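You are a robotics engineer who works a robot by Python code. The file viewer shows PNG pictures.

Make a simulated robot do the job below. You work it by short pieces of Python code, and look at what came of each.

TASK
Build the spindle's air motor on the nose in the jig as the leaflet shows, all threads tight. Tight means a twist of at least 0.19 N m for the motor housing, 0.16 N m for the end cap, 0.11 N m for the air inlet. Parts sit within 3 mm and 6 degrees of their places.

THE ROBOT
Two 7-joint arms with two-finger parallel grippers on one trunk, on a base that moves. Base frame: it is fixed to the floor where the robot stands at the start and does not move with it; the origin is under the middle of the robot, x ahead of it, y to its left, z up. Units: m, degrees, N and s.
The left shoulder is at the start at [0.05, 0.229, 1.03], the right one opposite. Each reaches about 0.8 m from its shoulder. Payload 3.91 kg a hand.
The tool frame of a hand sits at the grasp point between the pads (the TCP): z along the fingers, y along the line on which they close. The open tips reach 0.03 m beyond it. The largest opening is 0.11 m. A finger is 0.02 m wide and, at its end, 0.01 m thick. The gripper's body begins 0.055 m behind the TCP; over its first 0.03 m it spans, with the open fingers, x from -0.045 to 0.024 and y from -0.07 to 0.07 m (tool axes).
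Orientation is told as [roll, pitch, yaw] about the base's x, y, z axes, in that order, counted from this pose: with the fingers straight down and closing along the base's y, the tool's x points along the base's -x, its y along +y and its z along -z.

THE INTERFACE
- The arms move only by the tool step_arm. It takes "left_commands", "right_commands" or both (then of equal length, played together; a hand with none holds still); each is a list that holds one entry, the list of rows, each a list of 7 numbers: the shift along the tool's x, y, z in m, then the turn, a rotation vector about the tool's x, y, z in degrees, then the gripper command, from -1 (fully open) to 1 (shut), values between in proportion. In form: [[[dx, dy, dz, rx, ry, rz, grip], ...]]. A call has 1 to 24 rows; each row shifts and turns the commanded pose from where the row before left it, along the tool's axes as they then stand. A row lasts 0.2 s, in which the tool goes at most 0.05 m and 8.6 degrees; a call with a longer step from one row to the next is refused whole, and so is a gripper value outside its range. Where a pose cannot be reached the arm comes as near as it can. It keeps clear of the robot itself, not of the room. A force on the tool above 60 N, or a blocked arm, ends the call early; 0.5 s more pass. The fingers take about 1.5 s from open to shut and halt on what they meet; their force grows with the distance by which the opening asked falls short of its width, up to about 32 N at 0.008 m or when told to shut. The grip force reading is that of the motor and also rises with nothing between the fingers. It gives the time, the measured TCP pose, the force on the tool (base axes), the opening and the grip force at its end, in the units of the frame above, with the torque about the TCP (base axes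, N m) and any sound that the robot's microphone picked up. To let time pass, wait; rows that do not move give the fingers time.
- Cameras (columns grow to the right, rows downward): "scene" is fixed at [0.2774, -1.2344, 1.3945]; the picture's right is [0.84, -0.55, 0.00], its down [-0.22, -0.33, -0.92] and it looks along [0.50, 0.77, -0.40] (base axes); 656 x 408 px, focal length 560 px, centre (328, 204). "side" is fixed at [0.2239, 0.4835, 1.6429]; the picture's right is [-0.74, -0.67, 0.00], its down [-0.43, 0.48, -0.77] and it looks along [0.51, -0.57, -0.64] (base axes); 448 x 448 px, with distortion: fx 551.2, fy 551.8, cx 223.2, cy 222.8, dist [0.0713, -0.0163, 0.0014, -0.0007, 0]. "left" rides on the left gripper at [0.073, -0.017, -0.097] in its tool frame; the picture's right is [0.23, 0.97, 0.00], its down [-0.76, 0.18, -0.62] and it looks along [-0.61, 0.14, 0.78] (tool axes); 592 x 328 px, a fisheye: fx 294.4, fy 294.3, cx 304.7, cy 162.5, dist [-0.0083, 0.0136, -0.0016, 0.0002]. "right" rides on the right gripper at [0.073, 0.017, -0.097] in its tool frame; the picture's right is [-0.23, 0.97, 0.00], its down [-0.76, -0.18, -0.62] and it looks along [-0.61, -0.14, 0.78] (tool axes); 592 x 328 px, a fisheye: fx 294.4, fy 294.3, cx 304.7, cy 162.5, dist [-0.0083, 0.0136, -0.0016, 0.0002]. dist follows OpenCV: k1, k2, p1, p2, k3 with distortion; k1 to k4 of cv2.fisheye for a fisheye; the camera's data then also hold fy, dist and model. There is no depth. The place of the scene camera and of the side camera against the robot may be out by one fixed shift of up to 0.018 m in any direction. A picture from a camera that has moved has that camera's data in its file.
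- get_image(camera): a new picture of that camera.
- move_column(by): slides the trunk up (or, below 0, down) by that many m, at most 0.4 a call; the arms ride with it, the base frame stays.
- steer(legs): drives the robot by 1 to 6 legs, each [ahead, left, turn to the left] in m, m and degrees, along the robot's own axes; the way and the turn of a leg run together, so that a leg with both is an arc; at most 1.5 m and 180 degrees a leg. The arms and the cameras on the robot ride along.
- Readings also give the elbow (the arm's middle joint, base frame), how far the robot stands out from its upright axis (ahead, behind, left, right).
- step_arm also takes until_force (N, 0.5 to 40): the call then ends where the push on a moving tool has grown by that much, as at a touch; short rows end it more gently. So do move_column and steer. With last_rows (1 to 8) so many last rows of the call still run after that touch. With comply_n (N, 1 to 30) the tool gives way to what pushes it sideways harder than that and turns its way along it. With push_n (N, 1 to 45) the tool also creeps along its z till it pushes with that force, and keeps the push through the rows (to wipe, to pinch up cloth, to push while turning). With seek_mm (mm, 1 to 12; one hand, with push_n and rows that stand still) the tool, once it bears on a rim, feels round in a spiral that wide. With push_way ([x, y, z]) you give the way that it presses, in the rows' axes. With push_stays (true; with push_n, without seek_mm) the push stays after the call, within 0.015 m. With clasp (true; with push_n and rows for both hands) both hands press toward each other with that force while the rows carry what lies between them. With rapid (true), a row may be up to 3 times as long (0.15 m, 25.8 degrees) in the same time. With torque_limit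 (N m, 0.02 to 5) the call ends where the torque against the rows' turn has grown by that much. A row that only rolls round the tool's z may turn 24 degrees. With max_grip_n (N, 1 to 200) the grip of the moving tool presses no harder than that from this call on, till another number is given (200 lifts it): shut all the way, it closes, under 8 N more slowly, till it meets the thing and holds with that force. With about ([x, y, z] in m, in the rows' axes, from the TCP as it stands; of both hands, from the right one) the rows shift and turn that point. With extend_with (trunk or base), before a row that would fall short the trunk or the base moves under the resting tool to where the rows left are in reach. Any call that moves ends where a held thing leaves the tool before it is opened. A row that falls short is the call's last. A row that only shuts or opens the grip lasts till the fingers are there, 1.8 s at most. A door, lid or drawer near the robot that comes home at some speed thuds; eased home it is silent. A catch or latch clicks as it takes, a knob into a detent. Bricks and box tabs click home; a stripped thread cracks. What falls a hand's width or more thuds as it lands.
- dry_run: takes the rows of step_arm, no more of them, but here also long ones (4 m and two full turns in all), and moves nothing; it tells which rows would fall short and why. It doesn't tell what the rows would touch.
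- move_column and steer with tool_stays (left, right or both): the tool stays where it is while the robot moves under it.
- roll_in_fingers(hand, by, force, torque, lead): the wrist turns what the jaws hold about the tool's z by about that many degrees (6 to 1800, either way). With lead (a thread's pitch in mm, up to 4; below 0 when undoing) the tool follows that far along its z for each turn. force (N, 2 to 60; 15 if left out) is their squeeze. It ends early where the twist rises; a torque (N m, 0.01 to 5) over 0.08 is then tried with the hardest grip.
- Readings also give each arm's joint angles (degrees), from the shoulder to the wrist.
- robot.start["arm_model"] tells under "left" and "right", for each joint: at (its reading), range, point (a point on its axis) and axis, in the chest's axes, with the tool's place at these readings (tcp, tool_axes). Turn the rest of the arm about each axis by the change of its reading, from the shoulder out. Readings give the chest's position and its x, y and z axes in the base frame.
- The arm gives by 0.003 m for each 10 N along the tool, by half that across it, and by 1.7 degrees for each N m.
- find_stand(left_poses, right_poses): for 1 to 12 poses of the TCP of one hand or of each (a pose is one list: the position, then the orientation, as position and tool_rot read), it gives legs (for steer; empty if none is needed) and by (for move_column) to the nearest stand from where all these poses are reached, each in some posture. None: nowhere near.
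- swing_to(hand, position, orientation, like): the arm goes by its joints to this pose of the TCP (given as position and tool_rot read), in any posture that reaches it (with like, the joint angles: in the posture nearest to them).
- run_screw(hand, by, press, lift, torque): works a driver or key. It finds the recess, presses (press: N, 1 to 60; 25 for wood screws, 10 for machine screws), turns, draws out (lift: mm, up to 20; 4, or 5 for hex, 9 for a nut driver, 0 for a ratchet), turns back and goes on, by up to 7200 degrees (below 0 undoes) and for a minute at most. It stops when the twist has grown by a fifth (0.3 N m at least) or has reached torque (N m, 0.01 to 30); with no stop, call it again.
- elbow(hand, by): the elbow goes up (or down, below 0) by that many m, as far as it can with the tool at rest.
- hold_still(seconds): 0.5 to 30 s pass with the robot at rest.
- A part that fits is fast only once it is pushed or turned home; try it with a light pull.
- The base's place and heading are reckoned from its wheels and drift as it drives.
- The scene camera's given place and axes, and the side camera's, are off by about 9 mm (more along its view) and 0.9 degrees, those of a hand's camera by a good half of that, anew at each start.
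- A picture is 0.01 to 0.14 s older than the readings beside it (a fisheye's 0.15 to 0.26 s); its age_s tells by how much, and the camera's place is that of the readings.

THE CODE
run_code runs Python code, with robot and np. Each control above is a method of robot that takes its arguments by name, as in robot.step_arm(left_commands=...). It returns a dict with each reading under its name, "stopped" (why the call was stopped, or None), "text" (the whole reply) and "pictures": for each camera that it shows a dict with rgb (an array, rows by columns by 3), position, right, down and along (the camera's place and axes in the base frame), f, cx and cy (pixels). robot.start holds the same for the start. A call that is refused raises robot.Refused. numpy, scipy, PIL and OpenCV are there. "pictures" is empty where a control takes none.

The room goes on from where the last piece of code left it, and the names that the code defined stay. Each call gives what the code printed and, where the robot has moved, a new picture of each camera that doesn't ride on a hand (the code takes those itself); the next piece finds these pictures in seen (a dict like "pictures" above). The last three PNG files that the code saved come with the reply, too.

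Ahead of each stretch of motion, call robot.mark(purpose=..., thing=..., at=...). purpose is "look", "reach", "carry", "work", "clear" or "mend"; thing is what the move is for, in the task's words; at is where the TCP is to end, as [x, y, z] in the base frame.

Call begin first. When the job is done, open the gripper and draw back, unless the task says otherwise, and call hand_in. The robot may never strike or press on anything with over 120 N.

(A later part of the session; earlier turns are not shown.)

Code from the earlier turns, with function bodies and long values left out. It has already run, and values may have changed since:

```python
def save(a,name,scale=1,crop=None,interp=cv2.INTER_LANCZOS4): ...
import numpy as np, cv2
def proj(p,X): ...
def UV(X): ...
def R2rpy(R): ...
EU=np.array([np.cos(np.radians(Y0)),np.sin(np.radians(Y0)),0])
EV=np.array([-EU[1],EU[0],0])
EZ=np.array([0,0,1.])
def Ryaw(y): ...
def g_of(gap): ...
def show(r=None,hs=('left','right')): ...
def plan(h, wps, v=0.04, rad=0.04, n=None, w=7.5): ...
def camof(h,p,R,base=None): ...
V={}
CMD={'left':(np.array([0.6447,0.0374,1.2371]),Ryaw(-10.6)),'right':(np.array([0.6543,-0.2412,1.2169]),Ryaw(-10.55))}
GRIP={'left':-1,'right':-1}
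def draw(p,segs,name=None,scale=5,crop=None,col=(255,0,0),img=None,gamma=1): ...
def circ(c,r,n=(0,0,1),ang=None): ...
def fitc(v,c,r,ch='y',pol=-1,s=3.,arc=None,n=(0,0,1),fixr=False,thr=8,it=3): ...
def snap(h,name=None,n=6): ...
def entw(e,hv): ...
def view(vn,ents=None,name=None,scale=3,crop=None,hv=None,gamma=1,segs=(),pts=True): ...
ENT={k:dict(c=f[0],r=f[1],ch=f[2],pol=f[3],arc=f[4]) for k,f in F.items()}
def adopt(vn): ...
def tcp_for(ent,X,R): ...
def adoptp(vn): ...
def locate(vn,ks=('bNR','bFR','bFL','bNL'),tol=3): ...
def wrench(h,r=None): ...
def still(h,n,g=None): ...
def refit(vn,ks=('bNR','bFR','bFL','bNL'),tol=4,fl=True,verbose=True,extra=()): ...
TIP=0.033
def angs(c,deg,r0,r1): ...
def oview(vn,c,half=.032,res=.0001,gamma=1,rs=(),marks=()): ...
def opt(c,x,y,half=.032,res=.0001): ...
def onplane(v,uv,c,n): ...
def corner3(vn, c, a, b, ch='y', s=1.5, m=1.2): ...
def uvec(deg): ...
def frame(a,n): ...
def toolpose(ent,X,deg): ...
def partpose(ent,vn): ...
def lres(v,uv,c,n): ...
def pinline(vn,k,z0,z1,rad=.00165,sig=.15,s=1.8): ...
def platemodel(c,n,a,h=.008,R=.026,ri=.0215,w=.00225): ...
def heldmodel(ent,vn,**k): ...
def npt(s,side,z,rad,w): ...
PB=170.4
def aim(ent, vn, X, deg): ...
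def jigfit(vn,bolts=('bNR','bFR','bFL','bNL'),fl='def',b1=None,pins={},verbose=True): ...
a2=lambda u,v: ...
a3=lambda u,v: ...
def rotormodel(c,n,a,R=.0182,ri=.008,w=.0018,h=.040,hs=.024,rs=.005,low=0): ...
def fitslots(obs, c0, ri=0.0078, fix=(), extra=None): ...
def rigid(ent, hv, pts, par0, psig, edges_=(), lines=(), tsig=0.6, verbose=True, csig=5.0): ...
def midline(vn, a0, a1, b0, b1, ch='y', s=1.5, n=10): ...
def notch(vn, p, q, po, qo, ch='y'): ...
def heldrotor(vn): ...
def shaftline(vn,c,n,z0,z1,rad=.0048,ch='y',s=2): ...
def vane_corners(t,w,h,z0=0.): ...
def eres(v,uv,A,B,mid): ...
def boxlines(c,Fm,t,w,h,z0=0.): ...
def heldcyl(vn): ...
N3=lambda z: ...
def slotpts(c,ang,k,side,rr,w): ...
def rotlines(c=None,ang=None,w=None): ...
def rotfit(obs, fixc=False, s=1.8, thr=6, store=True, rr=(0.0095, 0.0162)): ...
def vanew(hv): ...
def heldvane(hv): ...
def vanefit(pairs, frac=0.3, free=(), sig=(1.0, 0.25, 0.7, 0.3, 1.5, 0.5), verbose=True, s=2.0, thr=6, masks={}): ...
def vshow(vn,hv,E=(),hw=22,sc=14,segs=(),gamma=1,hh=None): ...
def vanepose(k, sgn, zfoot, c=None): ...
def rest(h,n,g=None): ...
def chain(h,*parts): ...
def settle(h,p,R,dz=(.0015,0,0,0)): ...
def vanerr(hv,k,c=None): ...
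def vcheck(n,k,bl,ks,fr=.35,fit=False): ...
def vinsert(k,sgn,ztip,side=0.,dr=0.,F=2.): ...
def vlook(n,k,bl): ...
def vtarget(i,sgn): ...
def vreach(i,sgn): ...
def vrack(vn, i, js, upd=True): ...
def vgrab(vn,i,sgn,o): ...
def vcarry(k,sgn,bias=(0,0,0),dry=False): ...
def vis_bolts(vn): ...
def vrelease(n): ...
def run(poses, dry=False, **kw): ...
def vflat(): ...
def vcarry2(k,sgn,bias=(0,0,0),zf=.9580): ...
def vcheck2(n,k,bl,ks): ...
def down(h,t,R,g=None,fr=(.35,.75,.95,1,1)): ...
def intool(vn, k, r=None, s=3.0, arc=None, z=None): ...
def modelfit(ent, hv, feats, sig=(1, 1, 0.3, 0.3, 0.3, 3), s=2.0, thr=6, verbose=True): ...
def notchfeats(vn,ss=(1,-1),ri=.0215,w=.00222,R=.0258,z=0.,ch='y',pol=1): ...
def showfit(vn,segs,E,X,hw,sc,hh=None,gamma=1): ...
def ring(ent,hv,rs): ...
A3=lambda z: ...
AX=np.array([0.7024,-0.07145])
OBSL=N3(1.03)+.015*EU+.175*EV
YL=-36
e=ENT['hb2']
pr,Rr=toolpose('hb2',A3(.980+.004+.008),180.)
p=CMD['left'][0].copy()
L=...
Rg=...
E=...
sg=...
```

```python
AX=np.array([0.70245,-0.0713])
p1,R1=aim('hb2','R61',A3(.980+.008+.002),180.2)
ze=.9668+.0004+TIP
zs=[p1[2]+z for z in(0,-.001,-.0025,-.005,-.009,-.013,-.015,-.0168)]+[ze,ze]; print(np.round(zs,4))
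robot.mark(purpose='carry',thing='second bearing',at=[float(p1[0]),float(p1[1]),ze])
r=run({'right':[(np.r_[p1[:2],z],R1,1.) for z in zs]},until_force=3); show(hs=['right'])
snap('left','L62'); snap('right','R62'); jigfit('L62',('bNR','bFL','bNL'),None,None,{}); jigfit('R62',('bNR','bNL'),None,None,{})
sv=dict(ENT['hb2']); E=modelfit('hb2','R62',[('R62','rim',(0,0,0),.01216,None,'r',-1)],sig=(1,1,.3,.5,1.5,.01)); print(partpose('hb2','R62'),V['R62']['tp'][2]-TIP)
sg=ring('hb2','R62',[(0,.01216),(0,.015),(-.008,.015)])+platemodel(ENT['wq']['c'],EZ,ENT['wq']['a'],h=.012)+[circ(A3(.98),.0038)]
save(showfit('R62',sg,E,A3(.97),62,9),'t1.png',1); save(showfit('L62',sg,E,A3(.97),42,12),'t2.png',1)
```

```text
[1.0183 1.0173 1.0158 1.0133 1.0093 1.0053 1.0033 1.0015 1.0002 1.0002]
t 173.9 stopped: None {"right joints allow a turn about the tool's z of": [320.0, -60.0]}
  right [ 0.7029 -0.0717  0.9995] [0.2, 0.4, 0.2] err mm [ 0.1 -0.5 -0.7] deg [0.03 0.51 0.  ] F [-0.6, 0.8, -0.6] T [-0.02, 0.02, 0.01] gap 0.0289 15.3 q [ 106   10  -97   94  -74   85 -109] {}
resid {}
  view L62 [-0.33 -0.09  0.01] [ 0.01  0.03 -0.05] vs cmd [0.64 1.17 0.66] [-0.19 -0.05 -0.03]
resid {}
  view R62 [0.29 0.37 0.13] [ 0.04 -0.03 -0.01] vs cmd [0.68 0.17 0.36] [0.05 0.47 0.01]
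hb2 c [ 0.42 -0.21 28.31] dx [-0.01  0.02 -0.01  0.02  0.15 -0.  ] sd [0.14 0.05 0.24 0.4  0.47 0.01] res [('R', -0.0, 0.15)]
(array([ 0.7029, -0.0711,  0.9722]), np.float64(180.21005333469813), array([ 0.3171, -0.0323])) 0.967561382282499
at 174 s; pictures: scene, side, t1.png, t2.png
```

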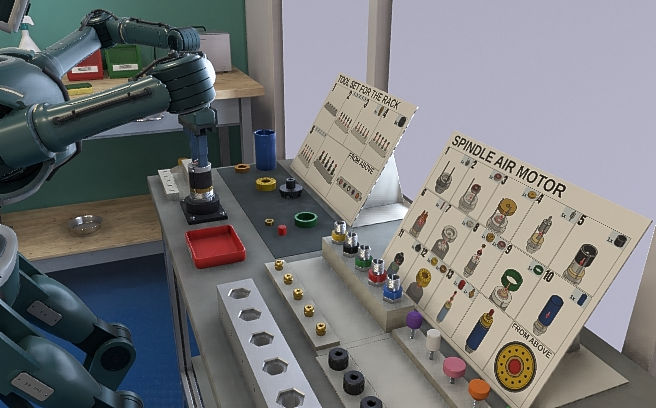

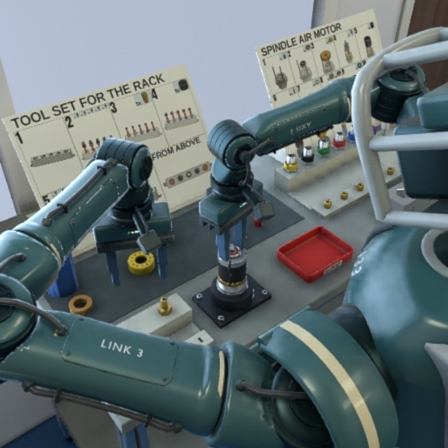

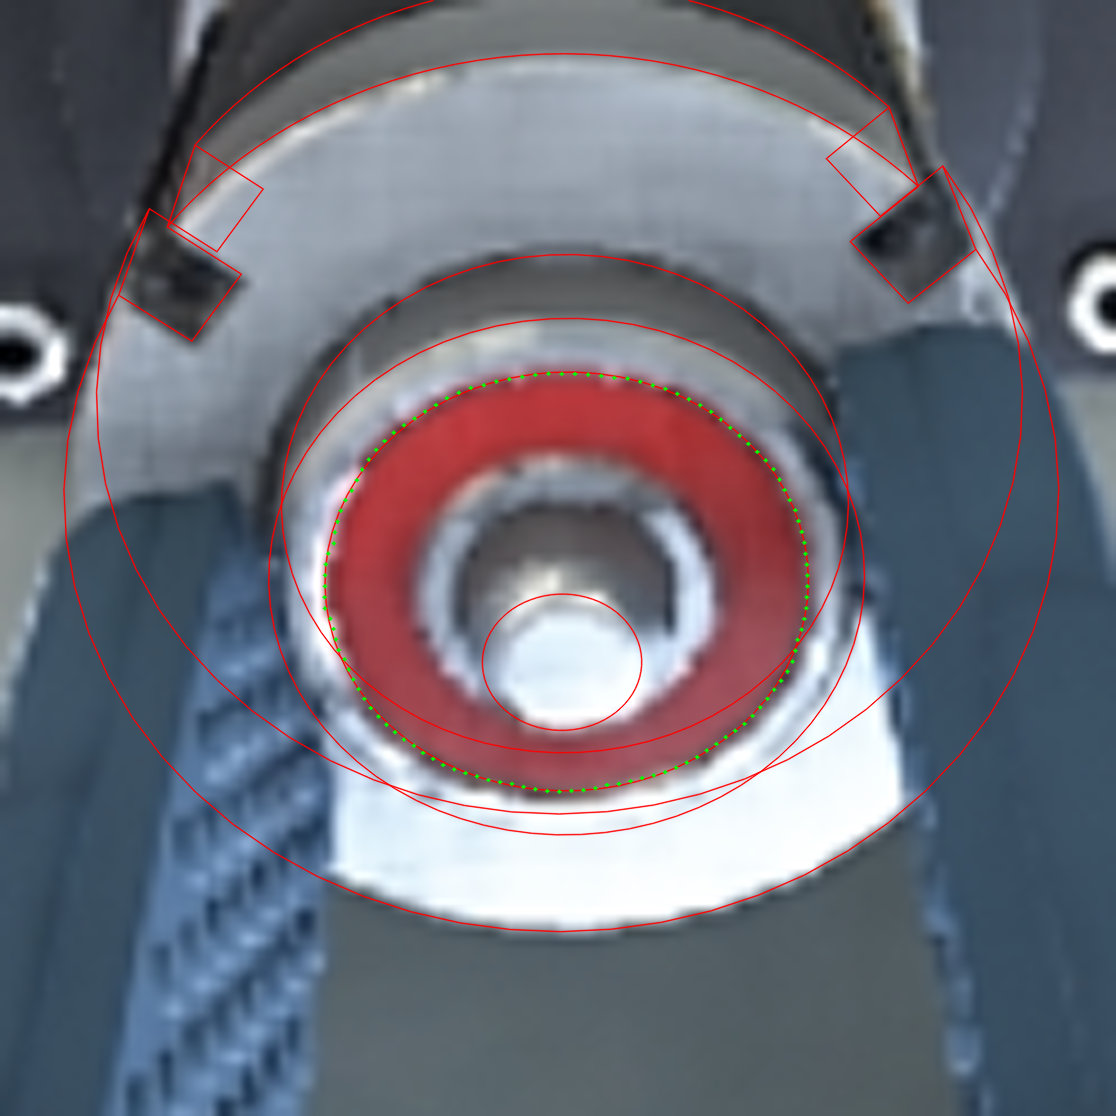

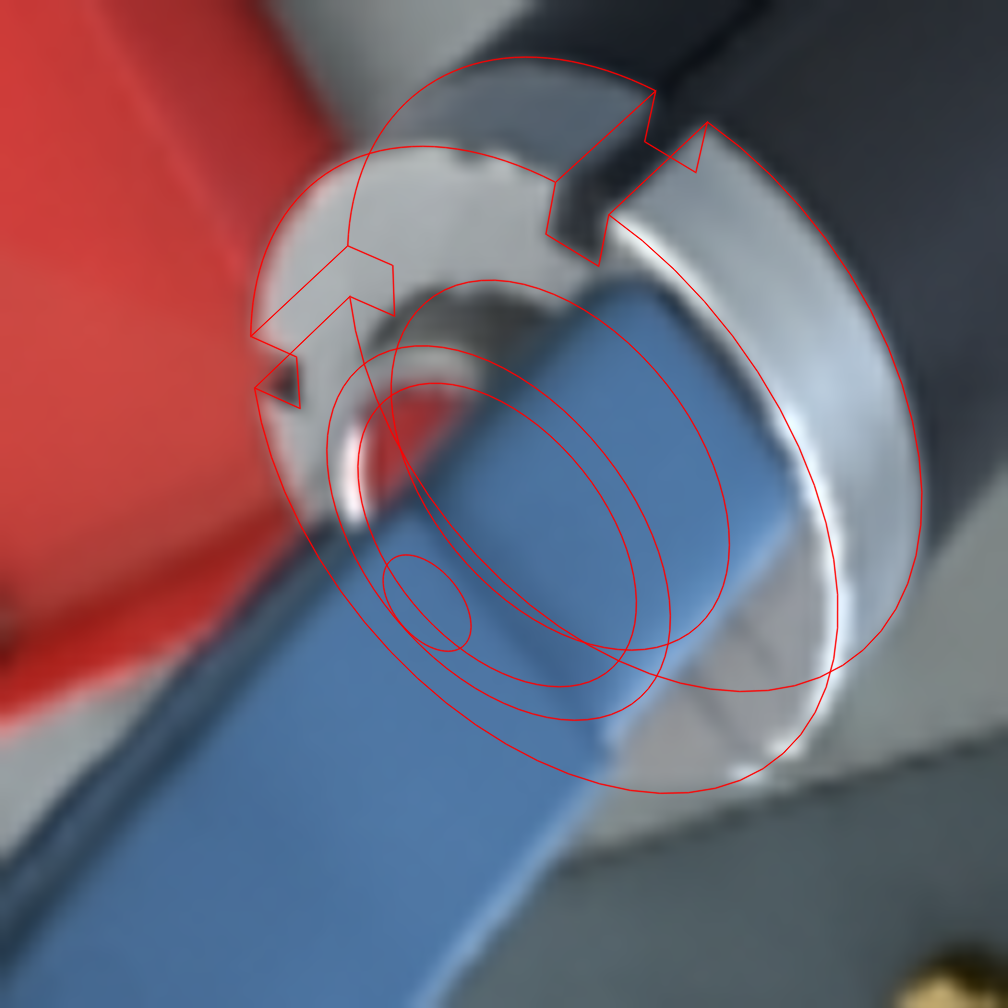

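```python
adopt('R62')
robot.mark(purpose='clear',thing='second bearing',at=[float(x) for x in CMD['right'][0]])
r=run({'right':rest('right',2,g_of(.037))}); show(hs=['right'])
snap('left','L63'); snap('right','R63'); jigfit('L63',('bNR','bFL','bNL'),None,None,{}); jigfit('R63',('bNR','bNL'),None,None,{})
ENT['wb']=dict(c=A3(.9688),n=EZ.copy(),a=uvec(PB),r=None)
E=modelfit('wb',None,[('R63','rim',(0,0,0),.01216,[(-130,130)],'r',-1),('L63','rim',(0,0,0),.01216,[(50,125)],'r',-1)],sig=(.4,.4,3,3,3,.01),s=4)
sg=[circ(ENT['wb']['c'],r_,ENT['wb']['n']) for r_ in(.01216,.015)]+platemodel(ENT['wq']['c'],EZ,ENT['wq']['a'],h=.012)+[circ(A3(.98),.0038)]
save(showfit('R63',sg,E,A3(.97),62,9),'t1.png',1); save(showfit('L63',sg,E,A3(.97),42,12),'t2.png',1)
```

```text
t 174.8 stopped: None {"right joints allow a turn about the tool's z of": [320.0, -60.0]}
  right [ 0.7029 -0.0717  0.9995] [0.2, 0.4, 0.2] err mm [-0.6 -0.7 -1.1] deg [-0.03  0.05 -0.01] F [-0.2, 0.6, -0.9] T [0.01, 0.02, -0.01] gap 0.0373 0.1 q [ 106   10  -97   94  -74   85 -109] {'right_mean force': [0.33, 0.04, -0.18]}
resid {}
  view L63 [-0.31 -0.    0.11] [-0.01  0.05 -0.06] vs cmd [0.66 1.26 0.76] [-0.21 -0.04 -0.04]
resid {}
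  view R63 [0.25 0.25 0.13] [ 0.03 -0.02 -0.01] vs cmd [-0.03 -0.12  0.  ] [-0.01 -0.   -0.  ]
wb c [702.83 -71.21 968.83] dx [ 0.38  0.09  0.03 -0.65  0.59 -0.  ] sd [0.05 0.04 0.13 0.67 0.69 0.01] res [('R', 0.1, 0.14), ('L', -0.08, 0.12)]
at 175 s; pictures: scene, side, t1.png, t2.png
```

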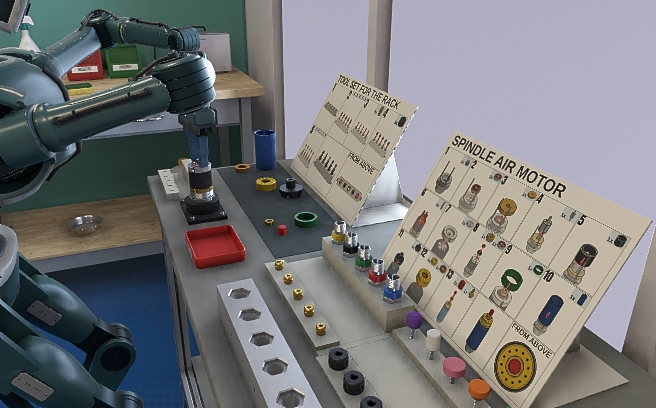

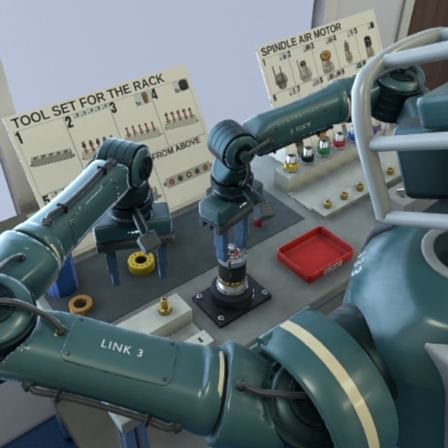

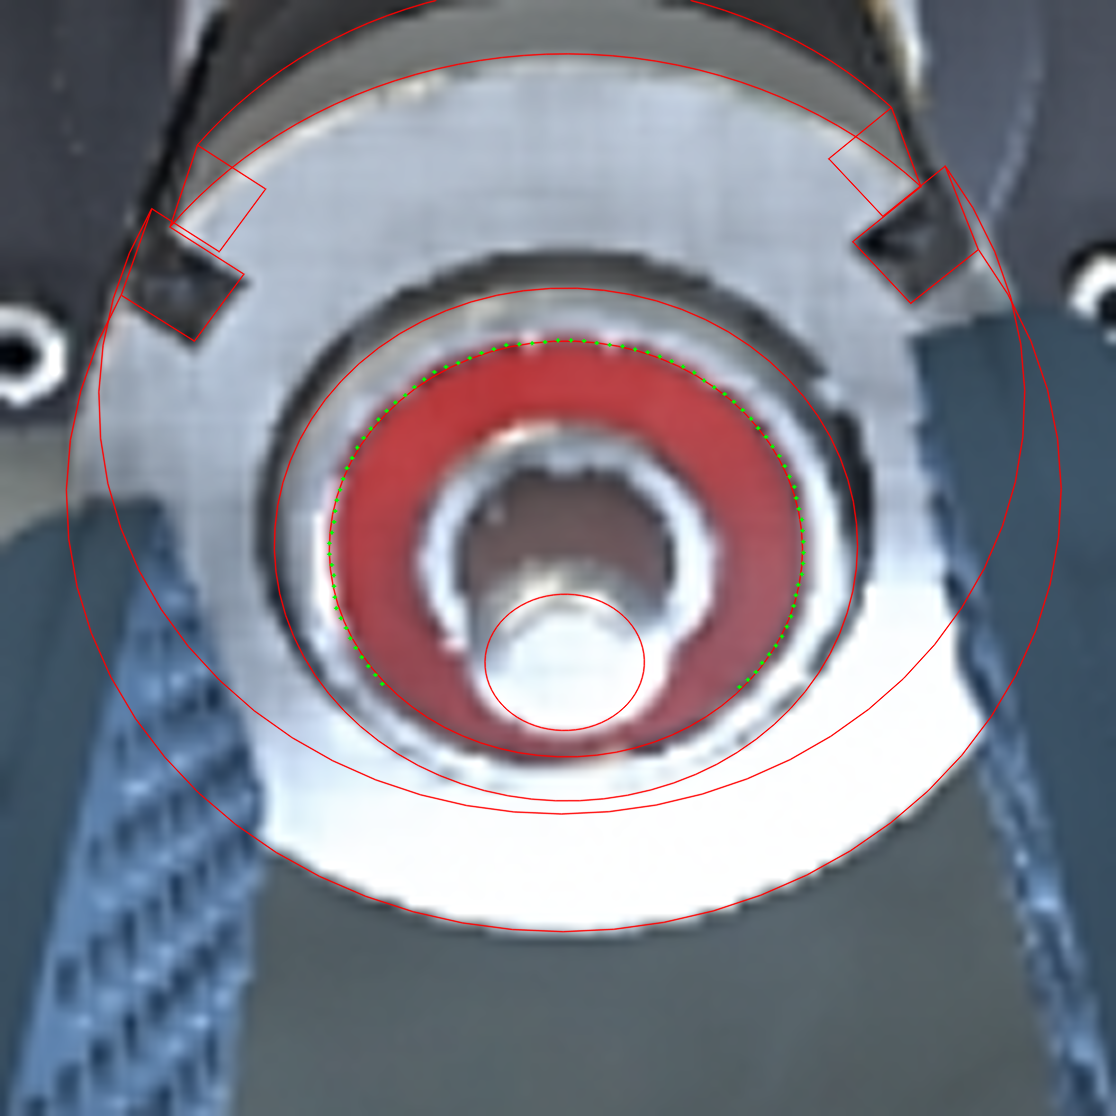

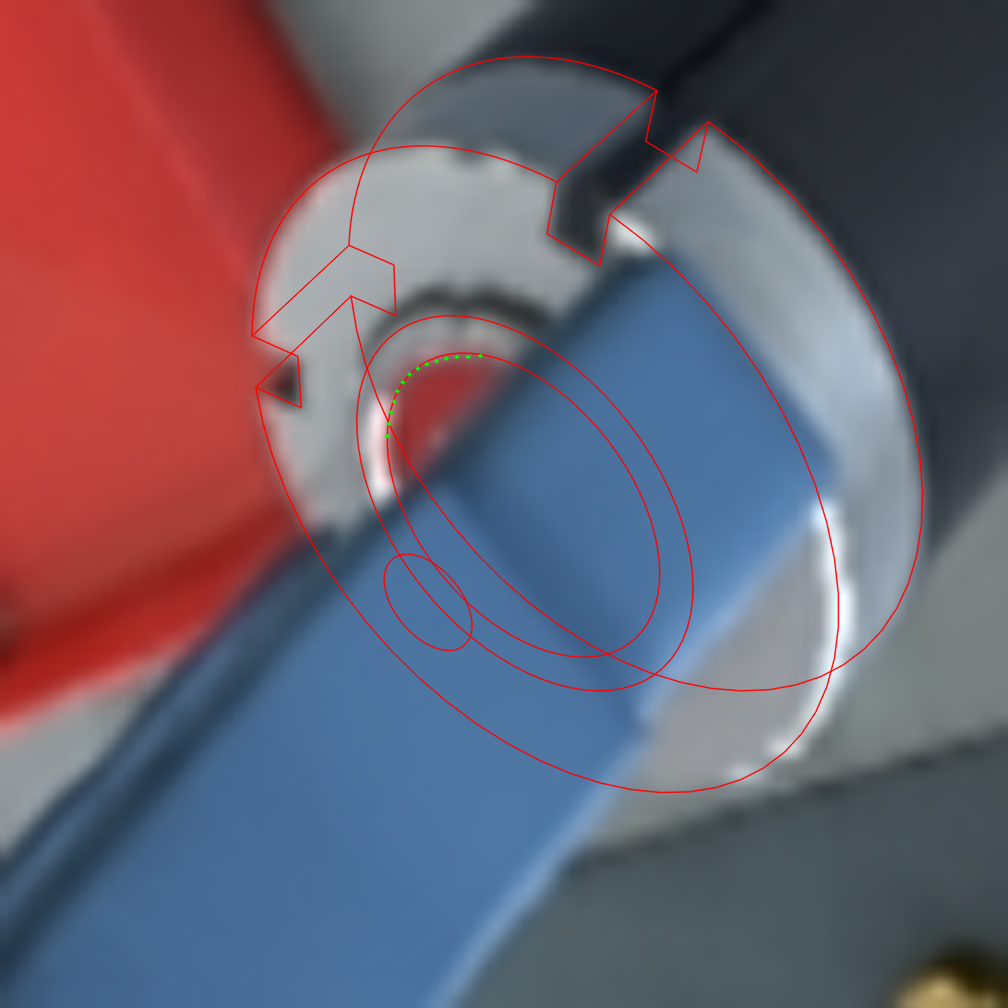

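```python
cc=(ENT['collar']['c']+ENT['collarh']['c'])/2; hr=cc+[0,0,TIP+.010]
q=CMD['right'][0].copy()
Rg=chain('right',lambda:[(q+[0,0,z],CMD['right'][1],GRIP['right']) for z in(.007,.02)],
   lambda:plan('right',[(np.r_[q[:2],1.028],0,None),(np.r_[(q*.5+hr*.5)[:2],1.015],None,.031),(hr+[0,0,.035],None,None),(hr,None,None)],v=.034,rad=[.006,.05,.025]))
Rg+=[Rg[-1]]*2
print([(round(float(np.linalg.norm(b[0][:2]-AX)),3),round(float(b[0][2]-TIP),3)) for b in Rg])
robot.mark(purpose='reach',thing='brass collar',at=[float(x) for x in hr])
r=run({'right':Rg}); show(hs=['right'])
snap('right','R64'); snap('left','L64')
save(view('R64',['collar','collarh','redcap','green'],None,2.5),'t1.png',1)
jigfit('L64',('bNR','bFL','bNL'),None,None,{})
E=modelfit('wb',None,[('L64','rim',(0,0,0),.01216,[(-120,120)],'r',-1),('R63','rim',(0,0,0),.01216,[(-130,130)],'r',-1)],sig=(.4,.4,3,3,3,.01),s=2)
save(showfit('L64',[],[],A3(.96),55,9),'t2.png',1)
```

```text
[(0.001, 0.975), (0.001, 0.988), (0.013, 0.993), (0.044, 0.989), (0.074, 0.981), (0.102, 0.966), (0.127, 0.947), (0.151, 0.926), (0.171, 0.903), (0.177, 0.879), (0.177, 0.867), (0.177, 0.867), (0.177, 0.867)]
t 177.5 stopped: None {"right joints allow a turn about the tool's z of": [310.0, -30.0]}
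  right [ 0.8016 -0.2181  0.9013] [-0.1, 0.1, -0.1] err mm [-1.6 -1.4  0.9] deg [-0.1  0.1 -0.1] F [-0.1, -0.3, -0.6] T [-0.01, -0.03, -0.01] gap 0.0307 0.1 q [  94   22 -105   78  -83   78 -136] {'right_mean force': [0.3, 0.44, -0.32]}
resid {}
  view L64 [-0.36  0.03 -0.21] [ 0.04  0.04 -0.03] vs cmd [0.76 1.09 0.84] [-0.16 -0.04 -0.01]
wb c [702.54 -71.16 969.25] dx [-0.29  0.06  0.42 -0.21 -0.52 -0.  ] sd [0.06 0.04 0.12 0.55 0.54 0.01] res [('L', -0.07, 0.14), ('R', -0.0, 0.15)]
at 177 s; pictures: scene, side, t1.png, t2.png
```

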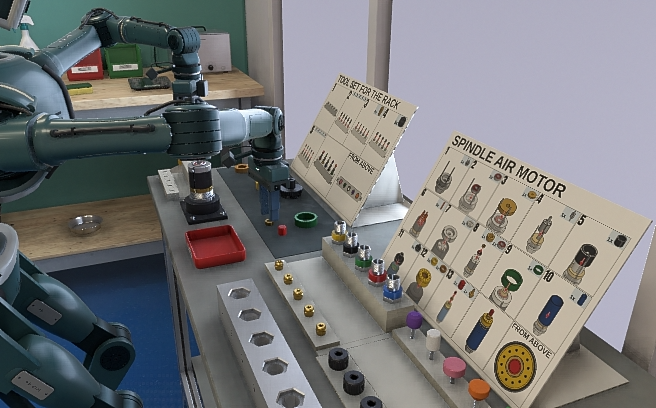

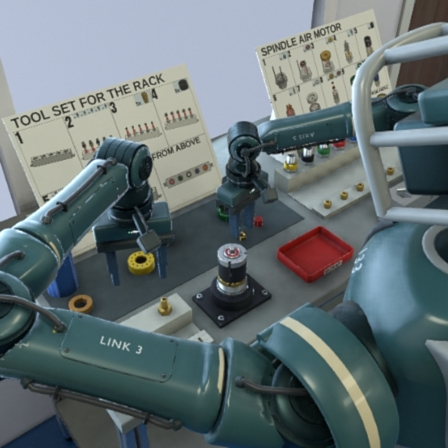

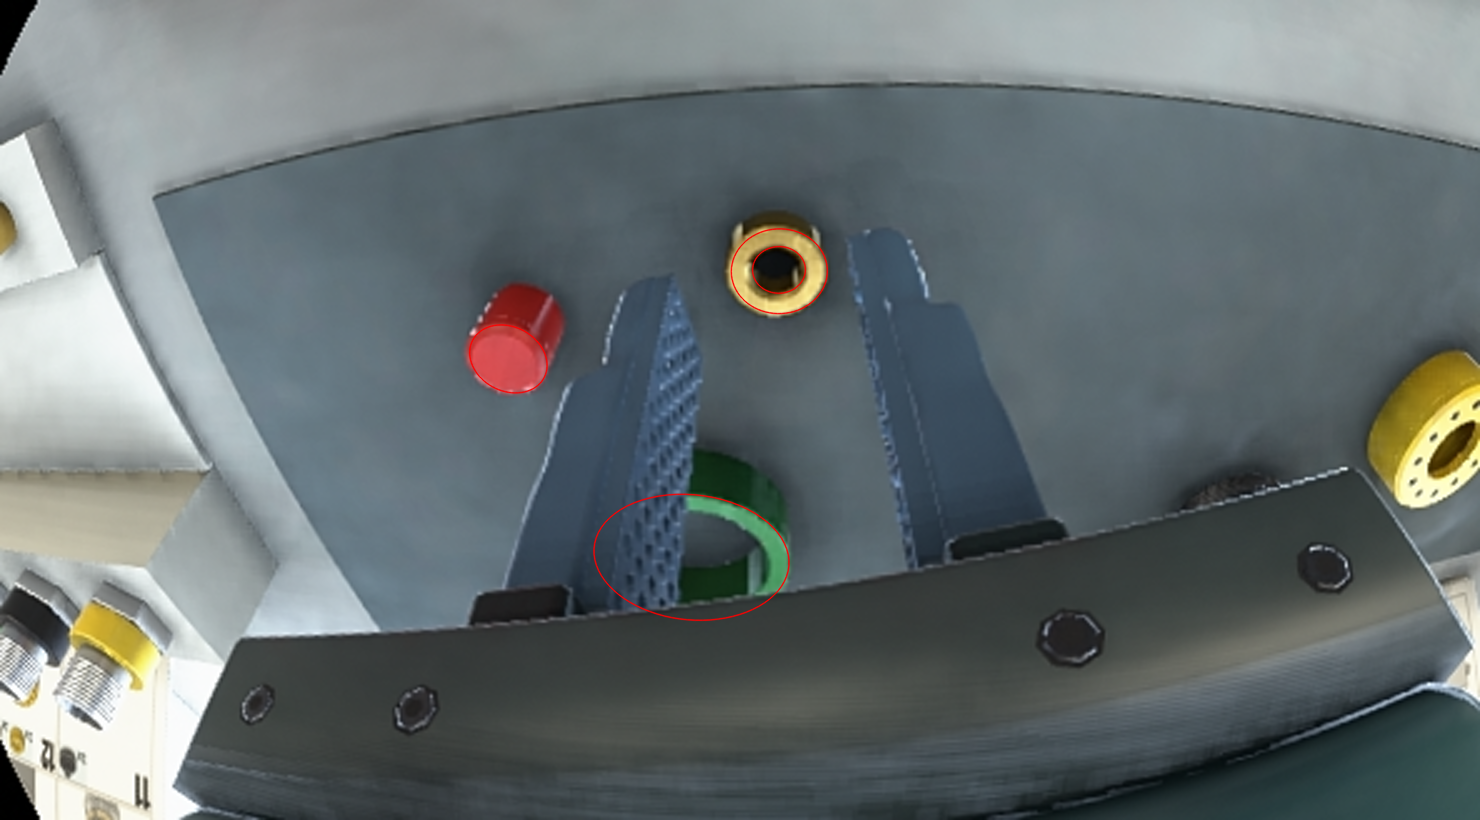

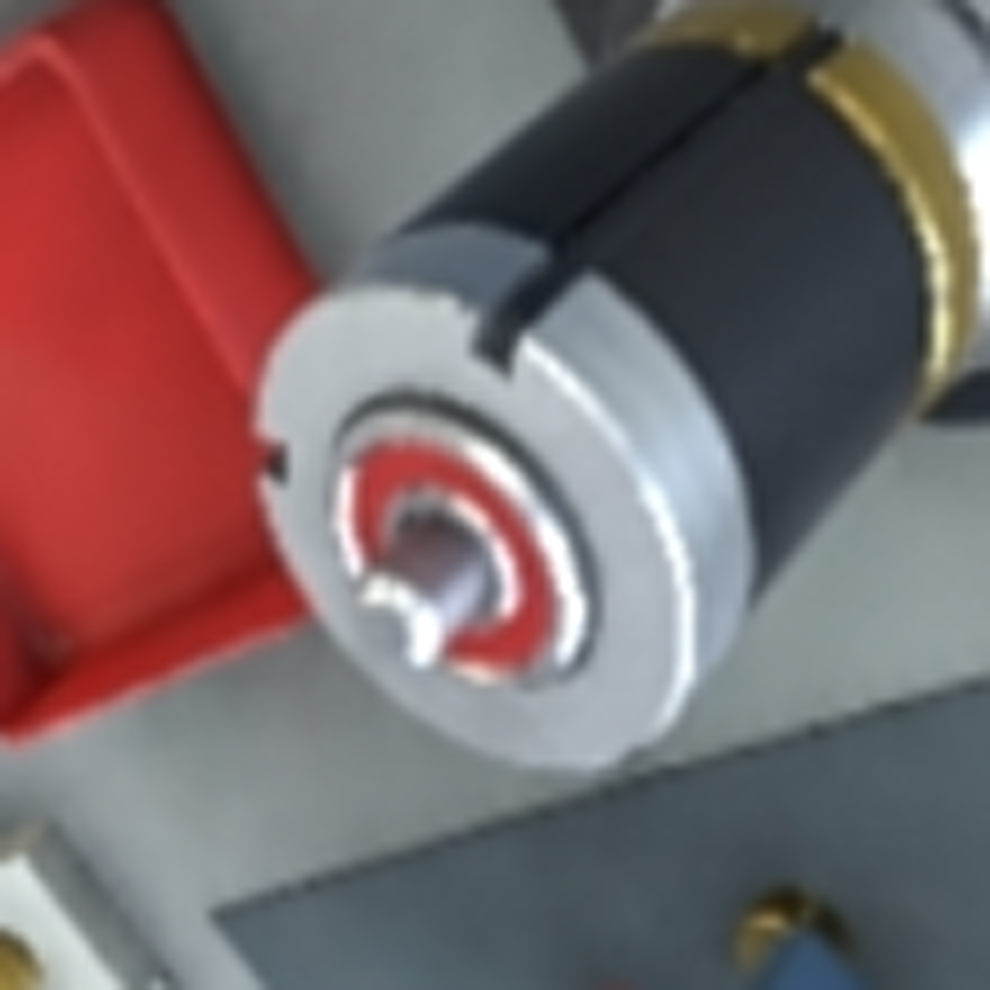

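```python
v=V['R64']; c1,r1,uv1,_=fitc(v,cc,.0098,'R',-1,3.,[(70,290)]); c2,r2,uv2,_=fitc(v,cc,.0052,'R',1,3.); print(np.round(c1*1e3,2),r1,np.round(c2*1e3,2),r2)
cK=(c1+c2)/2; print('in tool',np.round(v['tR'].T@(cK-v['tp'])*1e3,2))
adopt('R64'); RR=Ryaw(0); tr=cK-RR@np.array([0,-.00025,.0272])
r=run({'right':down('right',tr,RR)}); show(hs=['right'])
snap('right','R65'); v=V['R65']; c1,r1b,uv1,_=fitc(v,cc,r1,'R',-1,3.,[(70,290)]); print(r1b,'in tool',np.round(v['tR'].T@(c1-v['tp'])*1e3,2),np.round(v['tR'].T@(v['position']+(c1-v['position'])*r1/r1b-v['tp'])*1e3,2))
d=v['tR'].T@(c1-v['tp'])
if abs(d[0])<.0015 and abs(d[1])<.0015 and .026<d[2]<.0287:
    r=run({'right':rest('right',2,1.)},max_grip_n=15); show(hs=['right'])
snap('right','R66'); save(view('R66',[],None,10,(260,70,360,160)),'t1.png',1)
```

```text
[ 803.53 -217.39  857.4 ] 0.009641700210437693 [ 803.67 -217.48  857.4 ] 0.0061890133084332175
in tool [-1.56  0.74 43.5 ]
t 178.5 stopped: None {"right joints allow a turn about the tool's z of": [310.0, -30.0]}
  right [ 0.8034 -0.2176  0.8839] [-0.1, 0.1, -0.1] err mm [-0.2 -0.4 -0.7] deg [-0.1  0.1 -0.1] F [0.5, 0.9, -0.2] T [0.0, 0.01, 0.01] gap 0.0307 0.0 q [  92   21 -105   76  -84   77 -136] {}
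0.009444180549409755 in tool [ 0.91 -0.23 26.74] [-0.43 -0.53 29.12]
t 179.9 stopped: None {"right joints allow a turn about the tool's z of": [310.0, -30.0]}
  right [ 0.8034 -0.2175  0.884 ] [-0.1, 0.1, -0.1] err mm [-0.2 -0.3 -0.6] deg [-0.1  0.1 -0.1] F [0.3, -0.1, 0.0] T [-0.02, -0.02, 0.02] gap 0.0184 15.9 q [  92   21 -105   77  -84   77 -136] {'right_mean force': [-0.15, 0.09, 0.0]}
at 180 s; pictures: scene, side, t1.png
```

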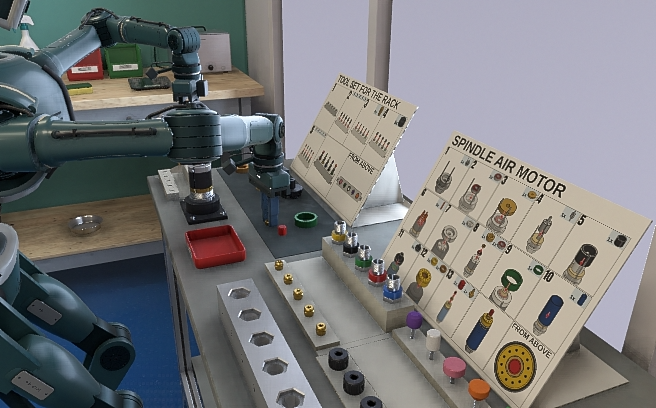

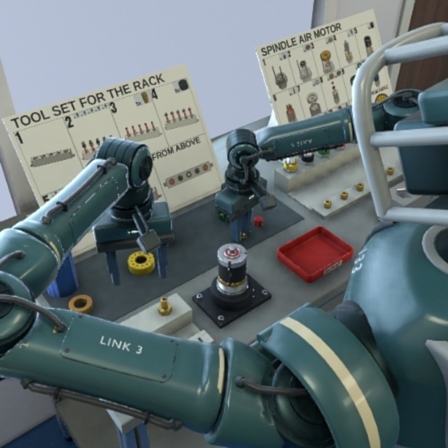

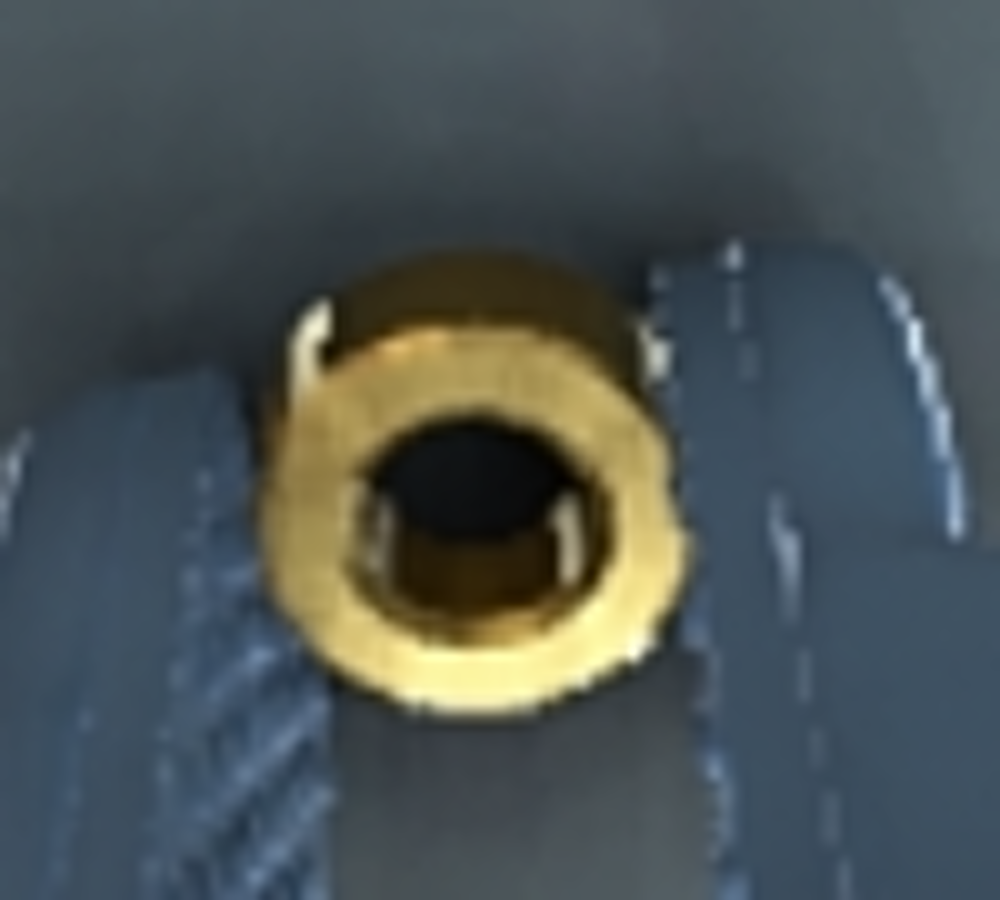

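```python
v=V['R66']; ENT['hk']=dict(hand='right',c=np.array([.0007,-.00023,.0269]),n=v['tR'].T@EZ,a=np.array([1.,0,0]),r=None)
e=ENT['hk']; c,n=entw(e,v)
for r_,pol,arc in((.0094,-1,[(50,310)]),(.006,1,None)):
    c_,rr,uv,rms=fitc(v,c,r_,'R',pol,2.,arc); print(np.round(v['tR'].T@(c_-v['tp'])*1e3,2),rr,rms)
E=modelfit('hk','R66',[('R66','rim',(0,0,0),.00945,[(50,310)],'R',-1),('R66','rim',(0,0,0),.0061,[(60,300)],'R',1)],sig=(1,1,.05,.1,.1,.01))
save(showfit('R66',ring('hk','R66',[(0,.00945),(0,.0061),(-.0084,.0098),(-.0078,.0054)]),E,c,36,14),'t3.png',1)
adopt('R66'); AX=np.array([0.7026,-0.0712])
pr,Rr=toolpose('hk',A3(.980+.004+.0084),180.); print(pr,R2rpy(Rr)); q=CMD['right'][0].copy()
def rcarry(pr,Rr,zt,lift=.05,v=.03,h='right'):
    q=CMD[h][0].copy()
    P_=chain(h,lambda:[(q+[0,0,z],CMD[h][1],1.) for z in(.003,.011)],lambda:plan(h,[(q+[0,0,lift],None,None),(np.r_[(q*.45+pr*.55)[:2],zt+.003],Rr,None),(np.r_[pr[:2],pr[2]+.009],None,None)],v=v,rad=[.03,.05]))
    return P_+settle(h,pr,Rr,(.003,0,0,0))
Rg=rcarry(pr,Rr,1.032)
print([(round(float(np.linalg.norm(b[0][:2]-AX)),3),round(float(b[0][2]-.0353),3)) for b in Rg])
robot.mark(purpose='carry',thing='brass collar',at=[float(x) for x in pr])
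r=run({'right':Rg}); show(hs=['right'])
snap('left','L67'); snap('right','R67'); jigfit('L67',('bNR','bFL','bNL'),None,None,{}); jigfit('R67',('bNR','bFR','bFL','bNL'),None,None,{})
E=modelfit('hk','R67',[('R67','rim',(0,0,0),.00945,[(50,310)],'ye',-1),('R67','rim',(0,0,0),.0061,[(60,300)],'R',1)],sig=(1,1,.05,.5,1.,.01)); print(partpose('hk','R67'))
sg=ring('hk','R67',[(0,.00945),(0,.0061),(-.0084,.0098)])+[circ(A3(.98),.0038),circ(ENT['wb']['c'],.01216)]
save(showfit('R67',sg,E,A3(.982),42,12),'t1.png',1); save(showfit('L67',sg,E,A3(.98),32,14),'t2.png',1)
```

```text
[ 0.37 -0.43 26.9 ] 0.009511783166598984 0.22293810147796955
[ 0.33 -0.4  26.9 ] 0.006162457318624248 0.18525713377007028
hk c [ 0.29 -0.4  26.89] dx [-0.41 -0.17 -0.01  0.    0.01 -0.  ] sd [0.05 0.03 0.05 0.1  0.1  0.01] res [('R', 0.08, 0.38), ('R', 0.07, 0.23)]
[ 0.7029 -0.0708  1.0193] [-0.0766  0.0547  0.    ]
[(0.178, 0.852), (0.178, 0.86), (0.177, 0.876), (0.169, 0.903), (0.152, 0.926), (0.132, 0.946), (0.111, 0.967), (0.088, 0.984), (0.061, 0.994), (0.033, 0.996), (0.011, 0.994), (0.001, 0.993), (0.001, 0.987), (0.001, 0.984), (0.001, 0.984), (0.001, 0.984)]
t 183.2 stopped: None {"right joints allow a turn about the tool's z of": [320.0, -60.0]}
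  right [ 0.7009 -0.071   1.0196] [-0.1, -0.1, 0.2] err mm [-2.  -0.2  0.3] deg [-0.02 -0.15  0.2 ] F [-0.1, -0.5, -0.9] T [-0.03, -0.01, -0.04] gap 0.0184 15.3 q [ 107   10  -96   94  -73   86 -109] {'right_mean force': [0.0, 0.11, -0.38]}
resid {}
  view L67 [-0.34 -0.06 -0.04] [ 0.02  0.04 -0.05] vs cmd [0.87 0.94 1.11] [-0.18 -0.05 -0.03]
resid {}
  view R67 [ 1.07  0.8  -0.29] [ 0.1  -0.13  0.04] vs cmd [ 0.21  0.14 -0.11] [ 0.07 -0.27  0.22]
hk c [ 0.24 -0.37 26.88] dx [-0.05  0.03 -0.01  0.35 -0.73  0.  ] sd [0.07 0.04 0.05 0.45 0.8  0.01] res [('R', 0.0, 0.37), ('R', 0.1, 0.19)]
(array([ 0.703 , -0.071 ,  0.9923]), np.float64(180.2221446395658), array([0.4557, 0.2798]))
at 183 s; pictures: scene, side, t3.png, t1.png, t2.png
```

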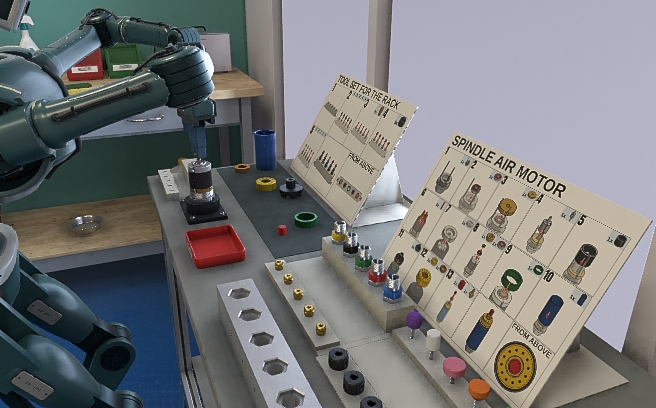

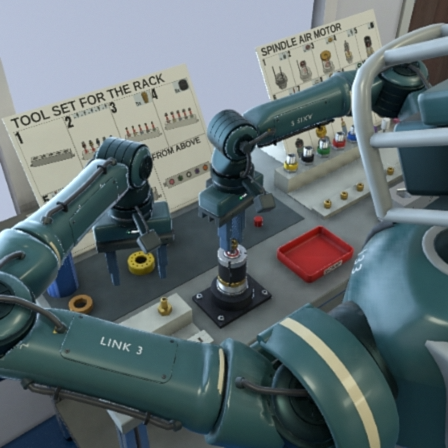

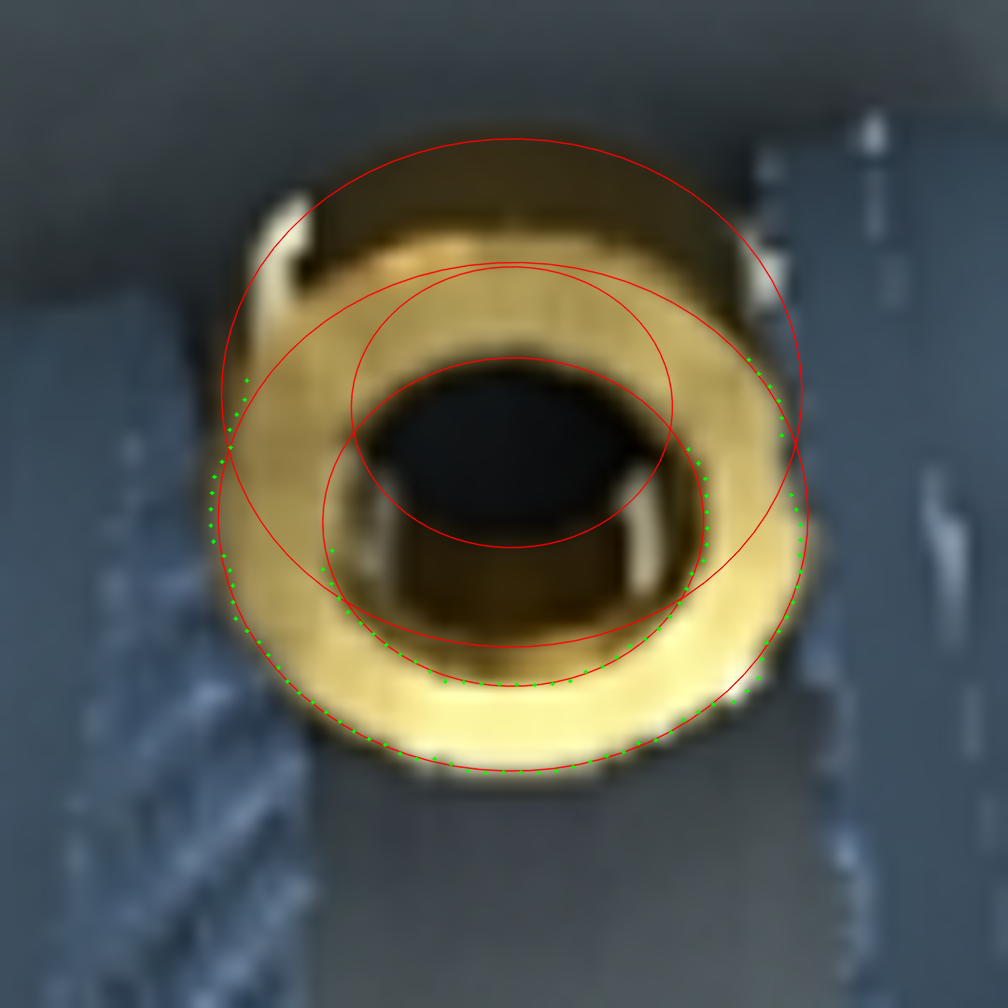

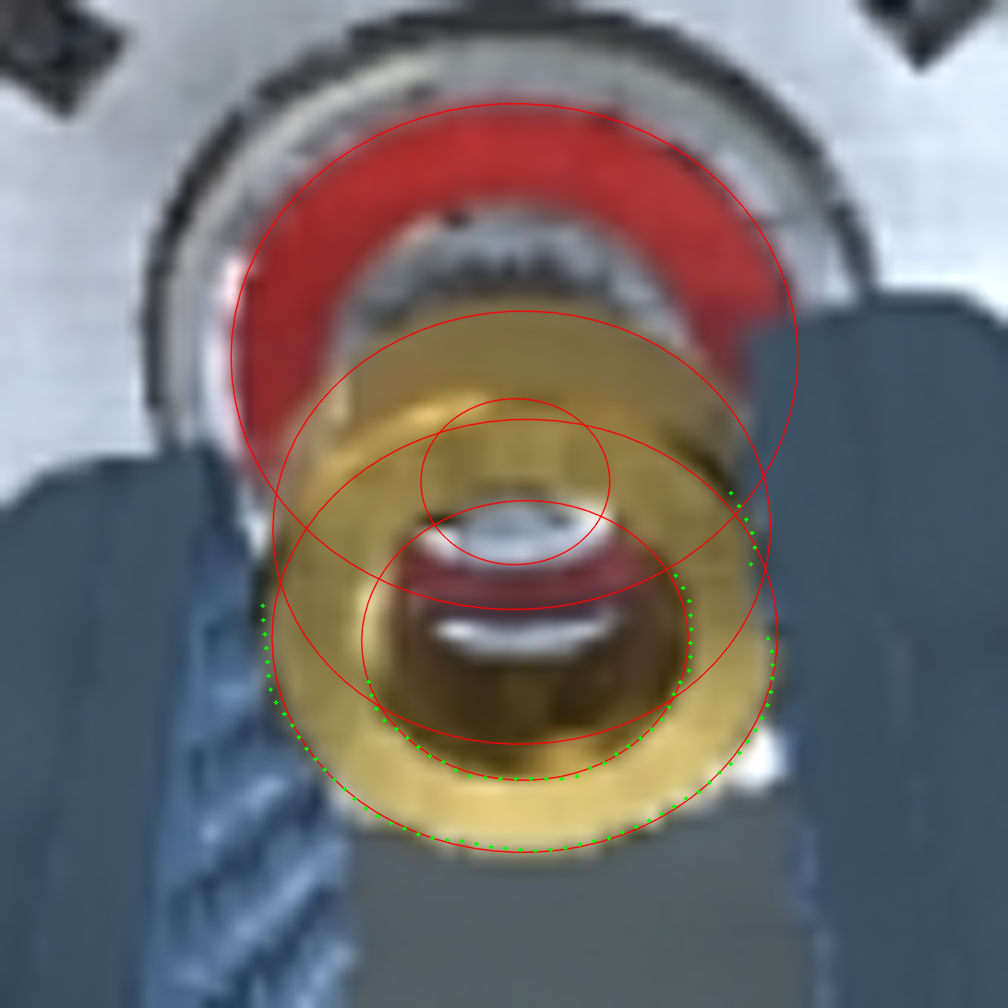

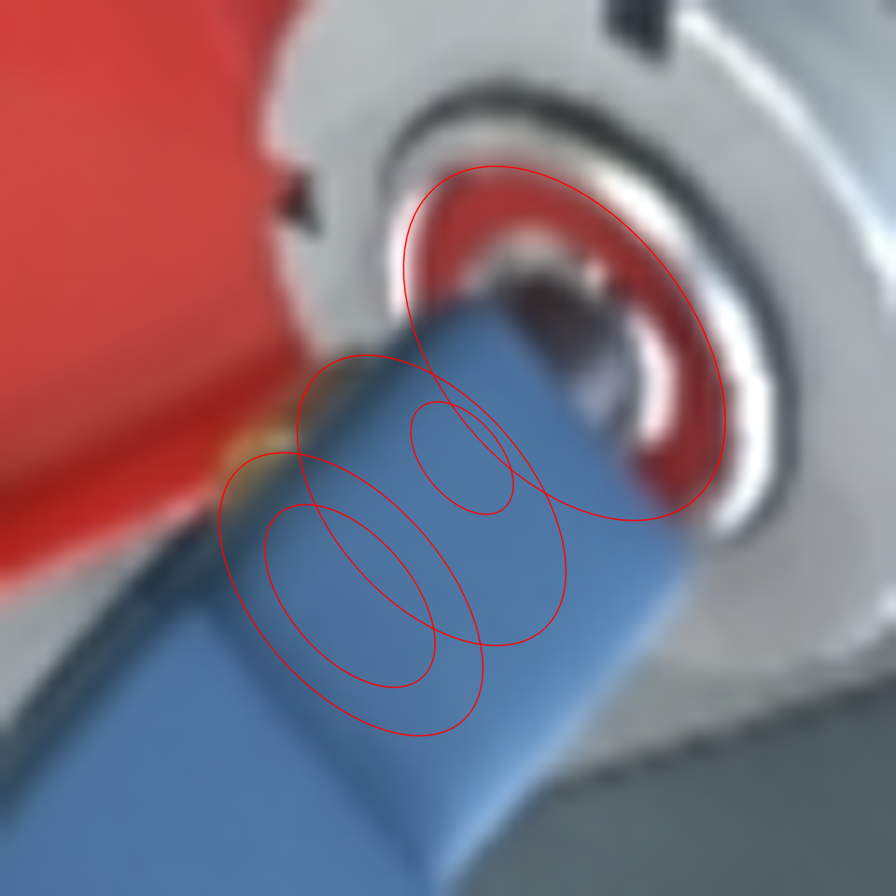

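```python
ENT['hk']['c'][0]+=.00025; ENT['hk']['n']=np.array([0,0,-1.]); ENT['hk']['a']=np.array([1.,0,0])
p1,R1=aim('hk','R67',A3(.980+.0084+.002),180.2)
zs=[0,-.0012,-.003,-.006,-.0095,-.012,-.014,-.0158]
robot.mark(purpose='carry',thing='brass collar',at=[float(p1[0]),float(p1[1]),float(p1[2]-.013)])
r=run({'right':[(p1+[0,0,z],R1,1.) for z in zs]},until_force=3); show(hs=['right'])
snap('left','L68'); snap('right','R68'); jigfit('L68',('bNR','bFL','bNL'),None,None,{}); jigfit('R68',('bNR','bNL'),None,None,{}); print(partpose('hk','R68'))
sg=ring('hk','R68',[(0,.00945),(0,.0061),(-.0084,.0098)])+[circ(A3(.98),.0038),circ(ENT['wb']['c'],.01216)]
save(showfit('R68',sg,[],A3(.975),42,12),'t1.png',1); save(showfit('L68',sg,[],A3(.975),32,14),'t2.png',1)
```

```text
t 185.3 stopped: stopped in row 8 (right hand): the force on the tool changed by as much as was asked; the commanded pose now lies on the row's line, as far along as the tool got {"right joints allow a turn about the tool's z of": [320.0, -60.0], 'stopped in row 8 (right hand)': "the force on the tool changed by as much as was asked; the commanded pose now lies on the row's line, as far along as the tool got"}
  right [ 0.7024 -0.0707  1.0054] [-0.1, -0.2, 0.2] err mm [-0.7  0.1  3.9] deg [-0.1 -0.2 -0. ] F [0.2, -0.9, 0.6] T [0.0, -0.02, 0.0] gap 0.0186 15.5 q [ 106   10  -97   94  -75   85 -108] {}
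resid {}
  view L68 [-0.28 -0.04 -0.02] [ 0.    0.03 -0.06] vs cmd [0.93 1.02 1.03] [-0.2  -0.06 -0.04]
resid {}
  view R68 [ 0.43  0.43 -0.12] [ 0.05 -0.05 -0.  ] vs cmd [-0.04  0.33  3.76] [-0.09 -0.27  0.02]
(array([ 0.7027, -0.0709,  0.9784]), np.float64(180.21654019538718), array([-0.2655,  0.0876]))
at 185 s; pictures: scene, side, t1.png, t2.png
```

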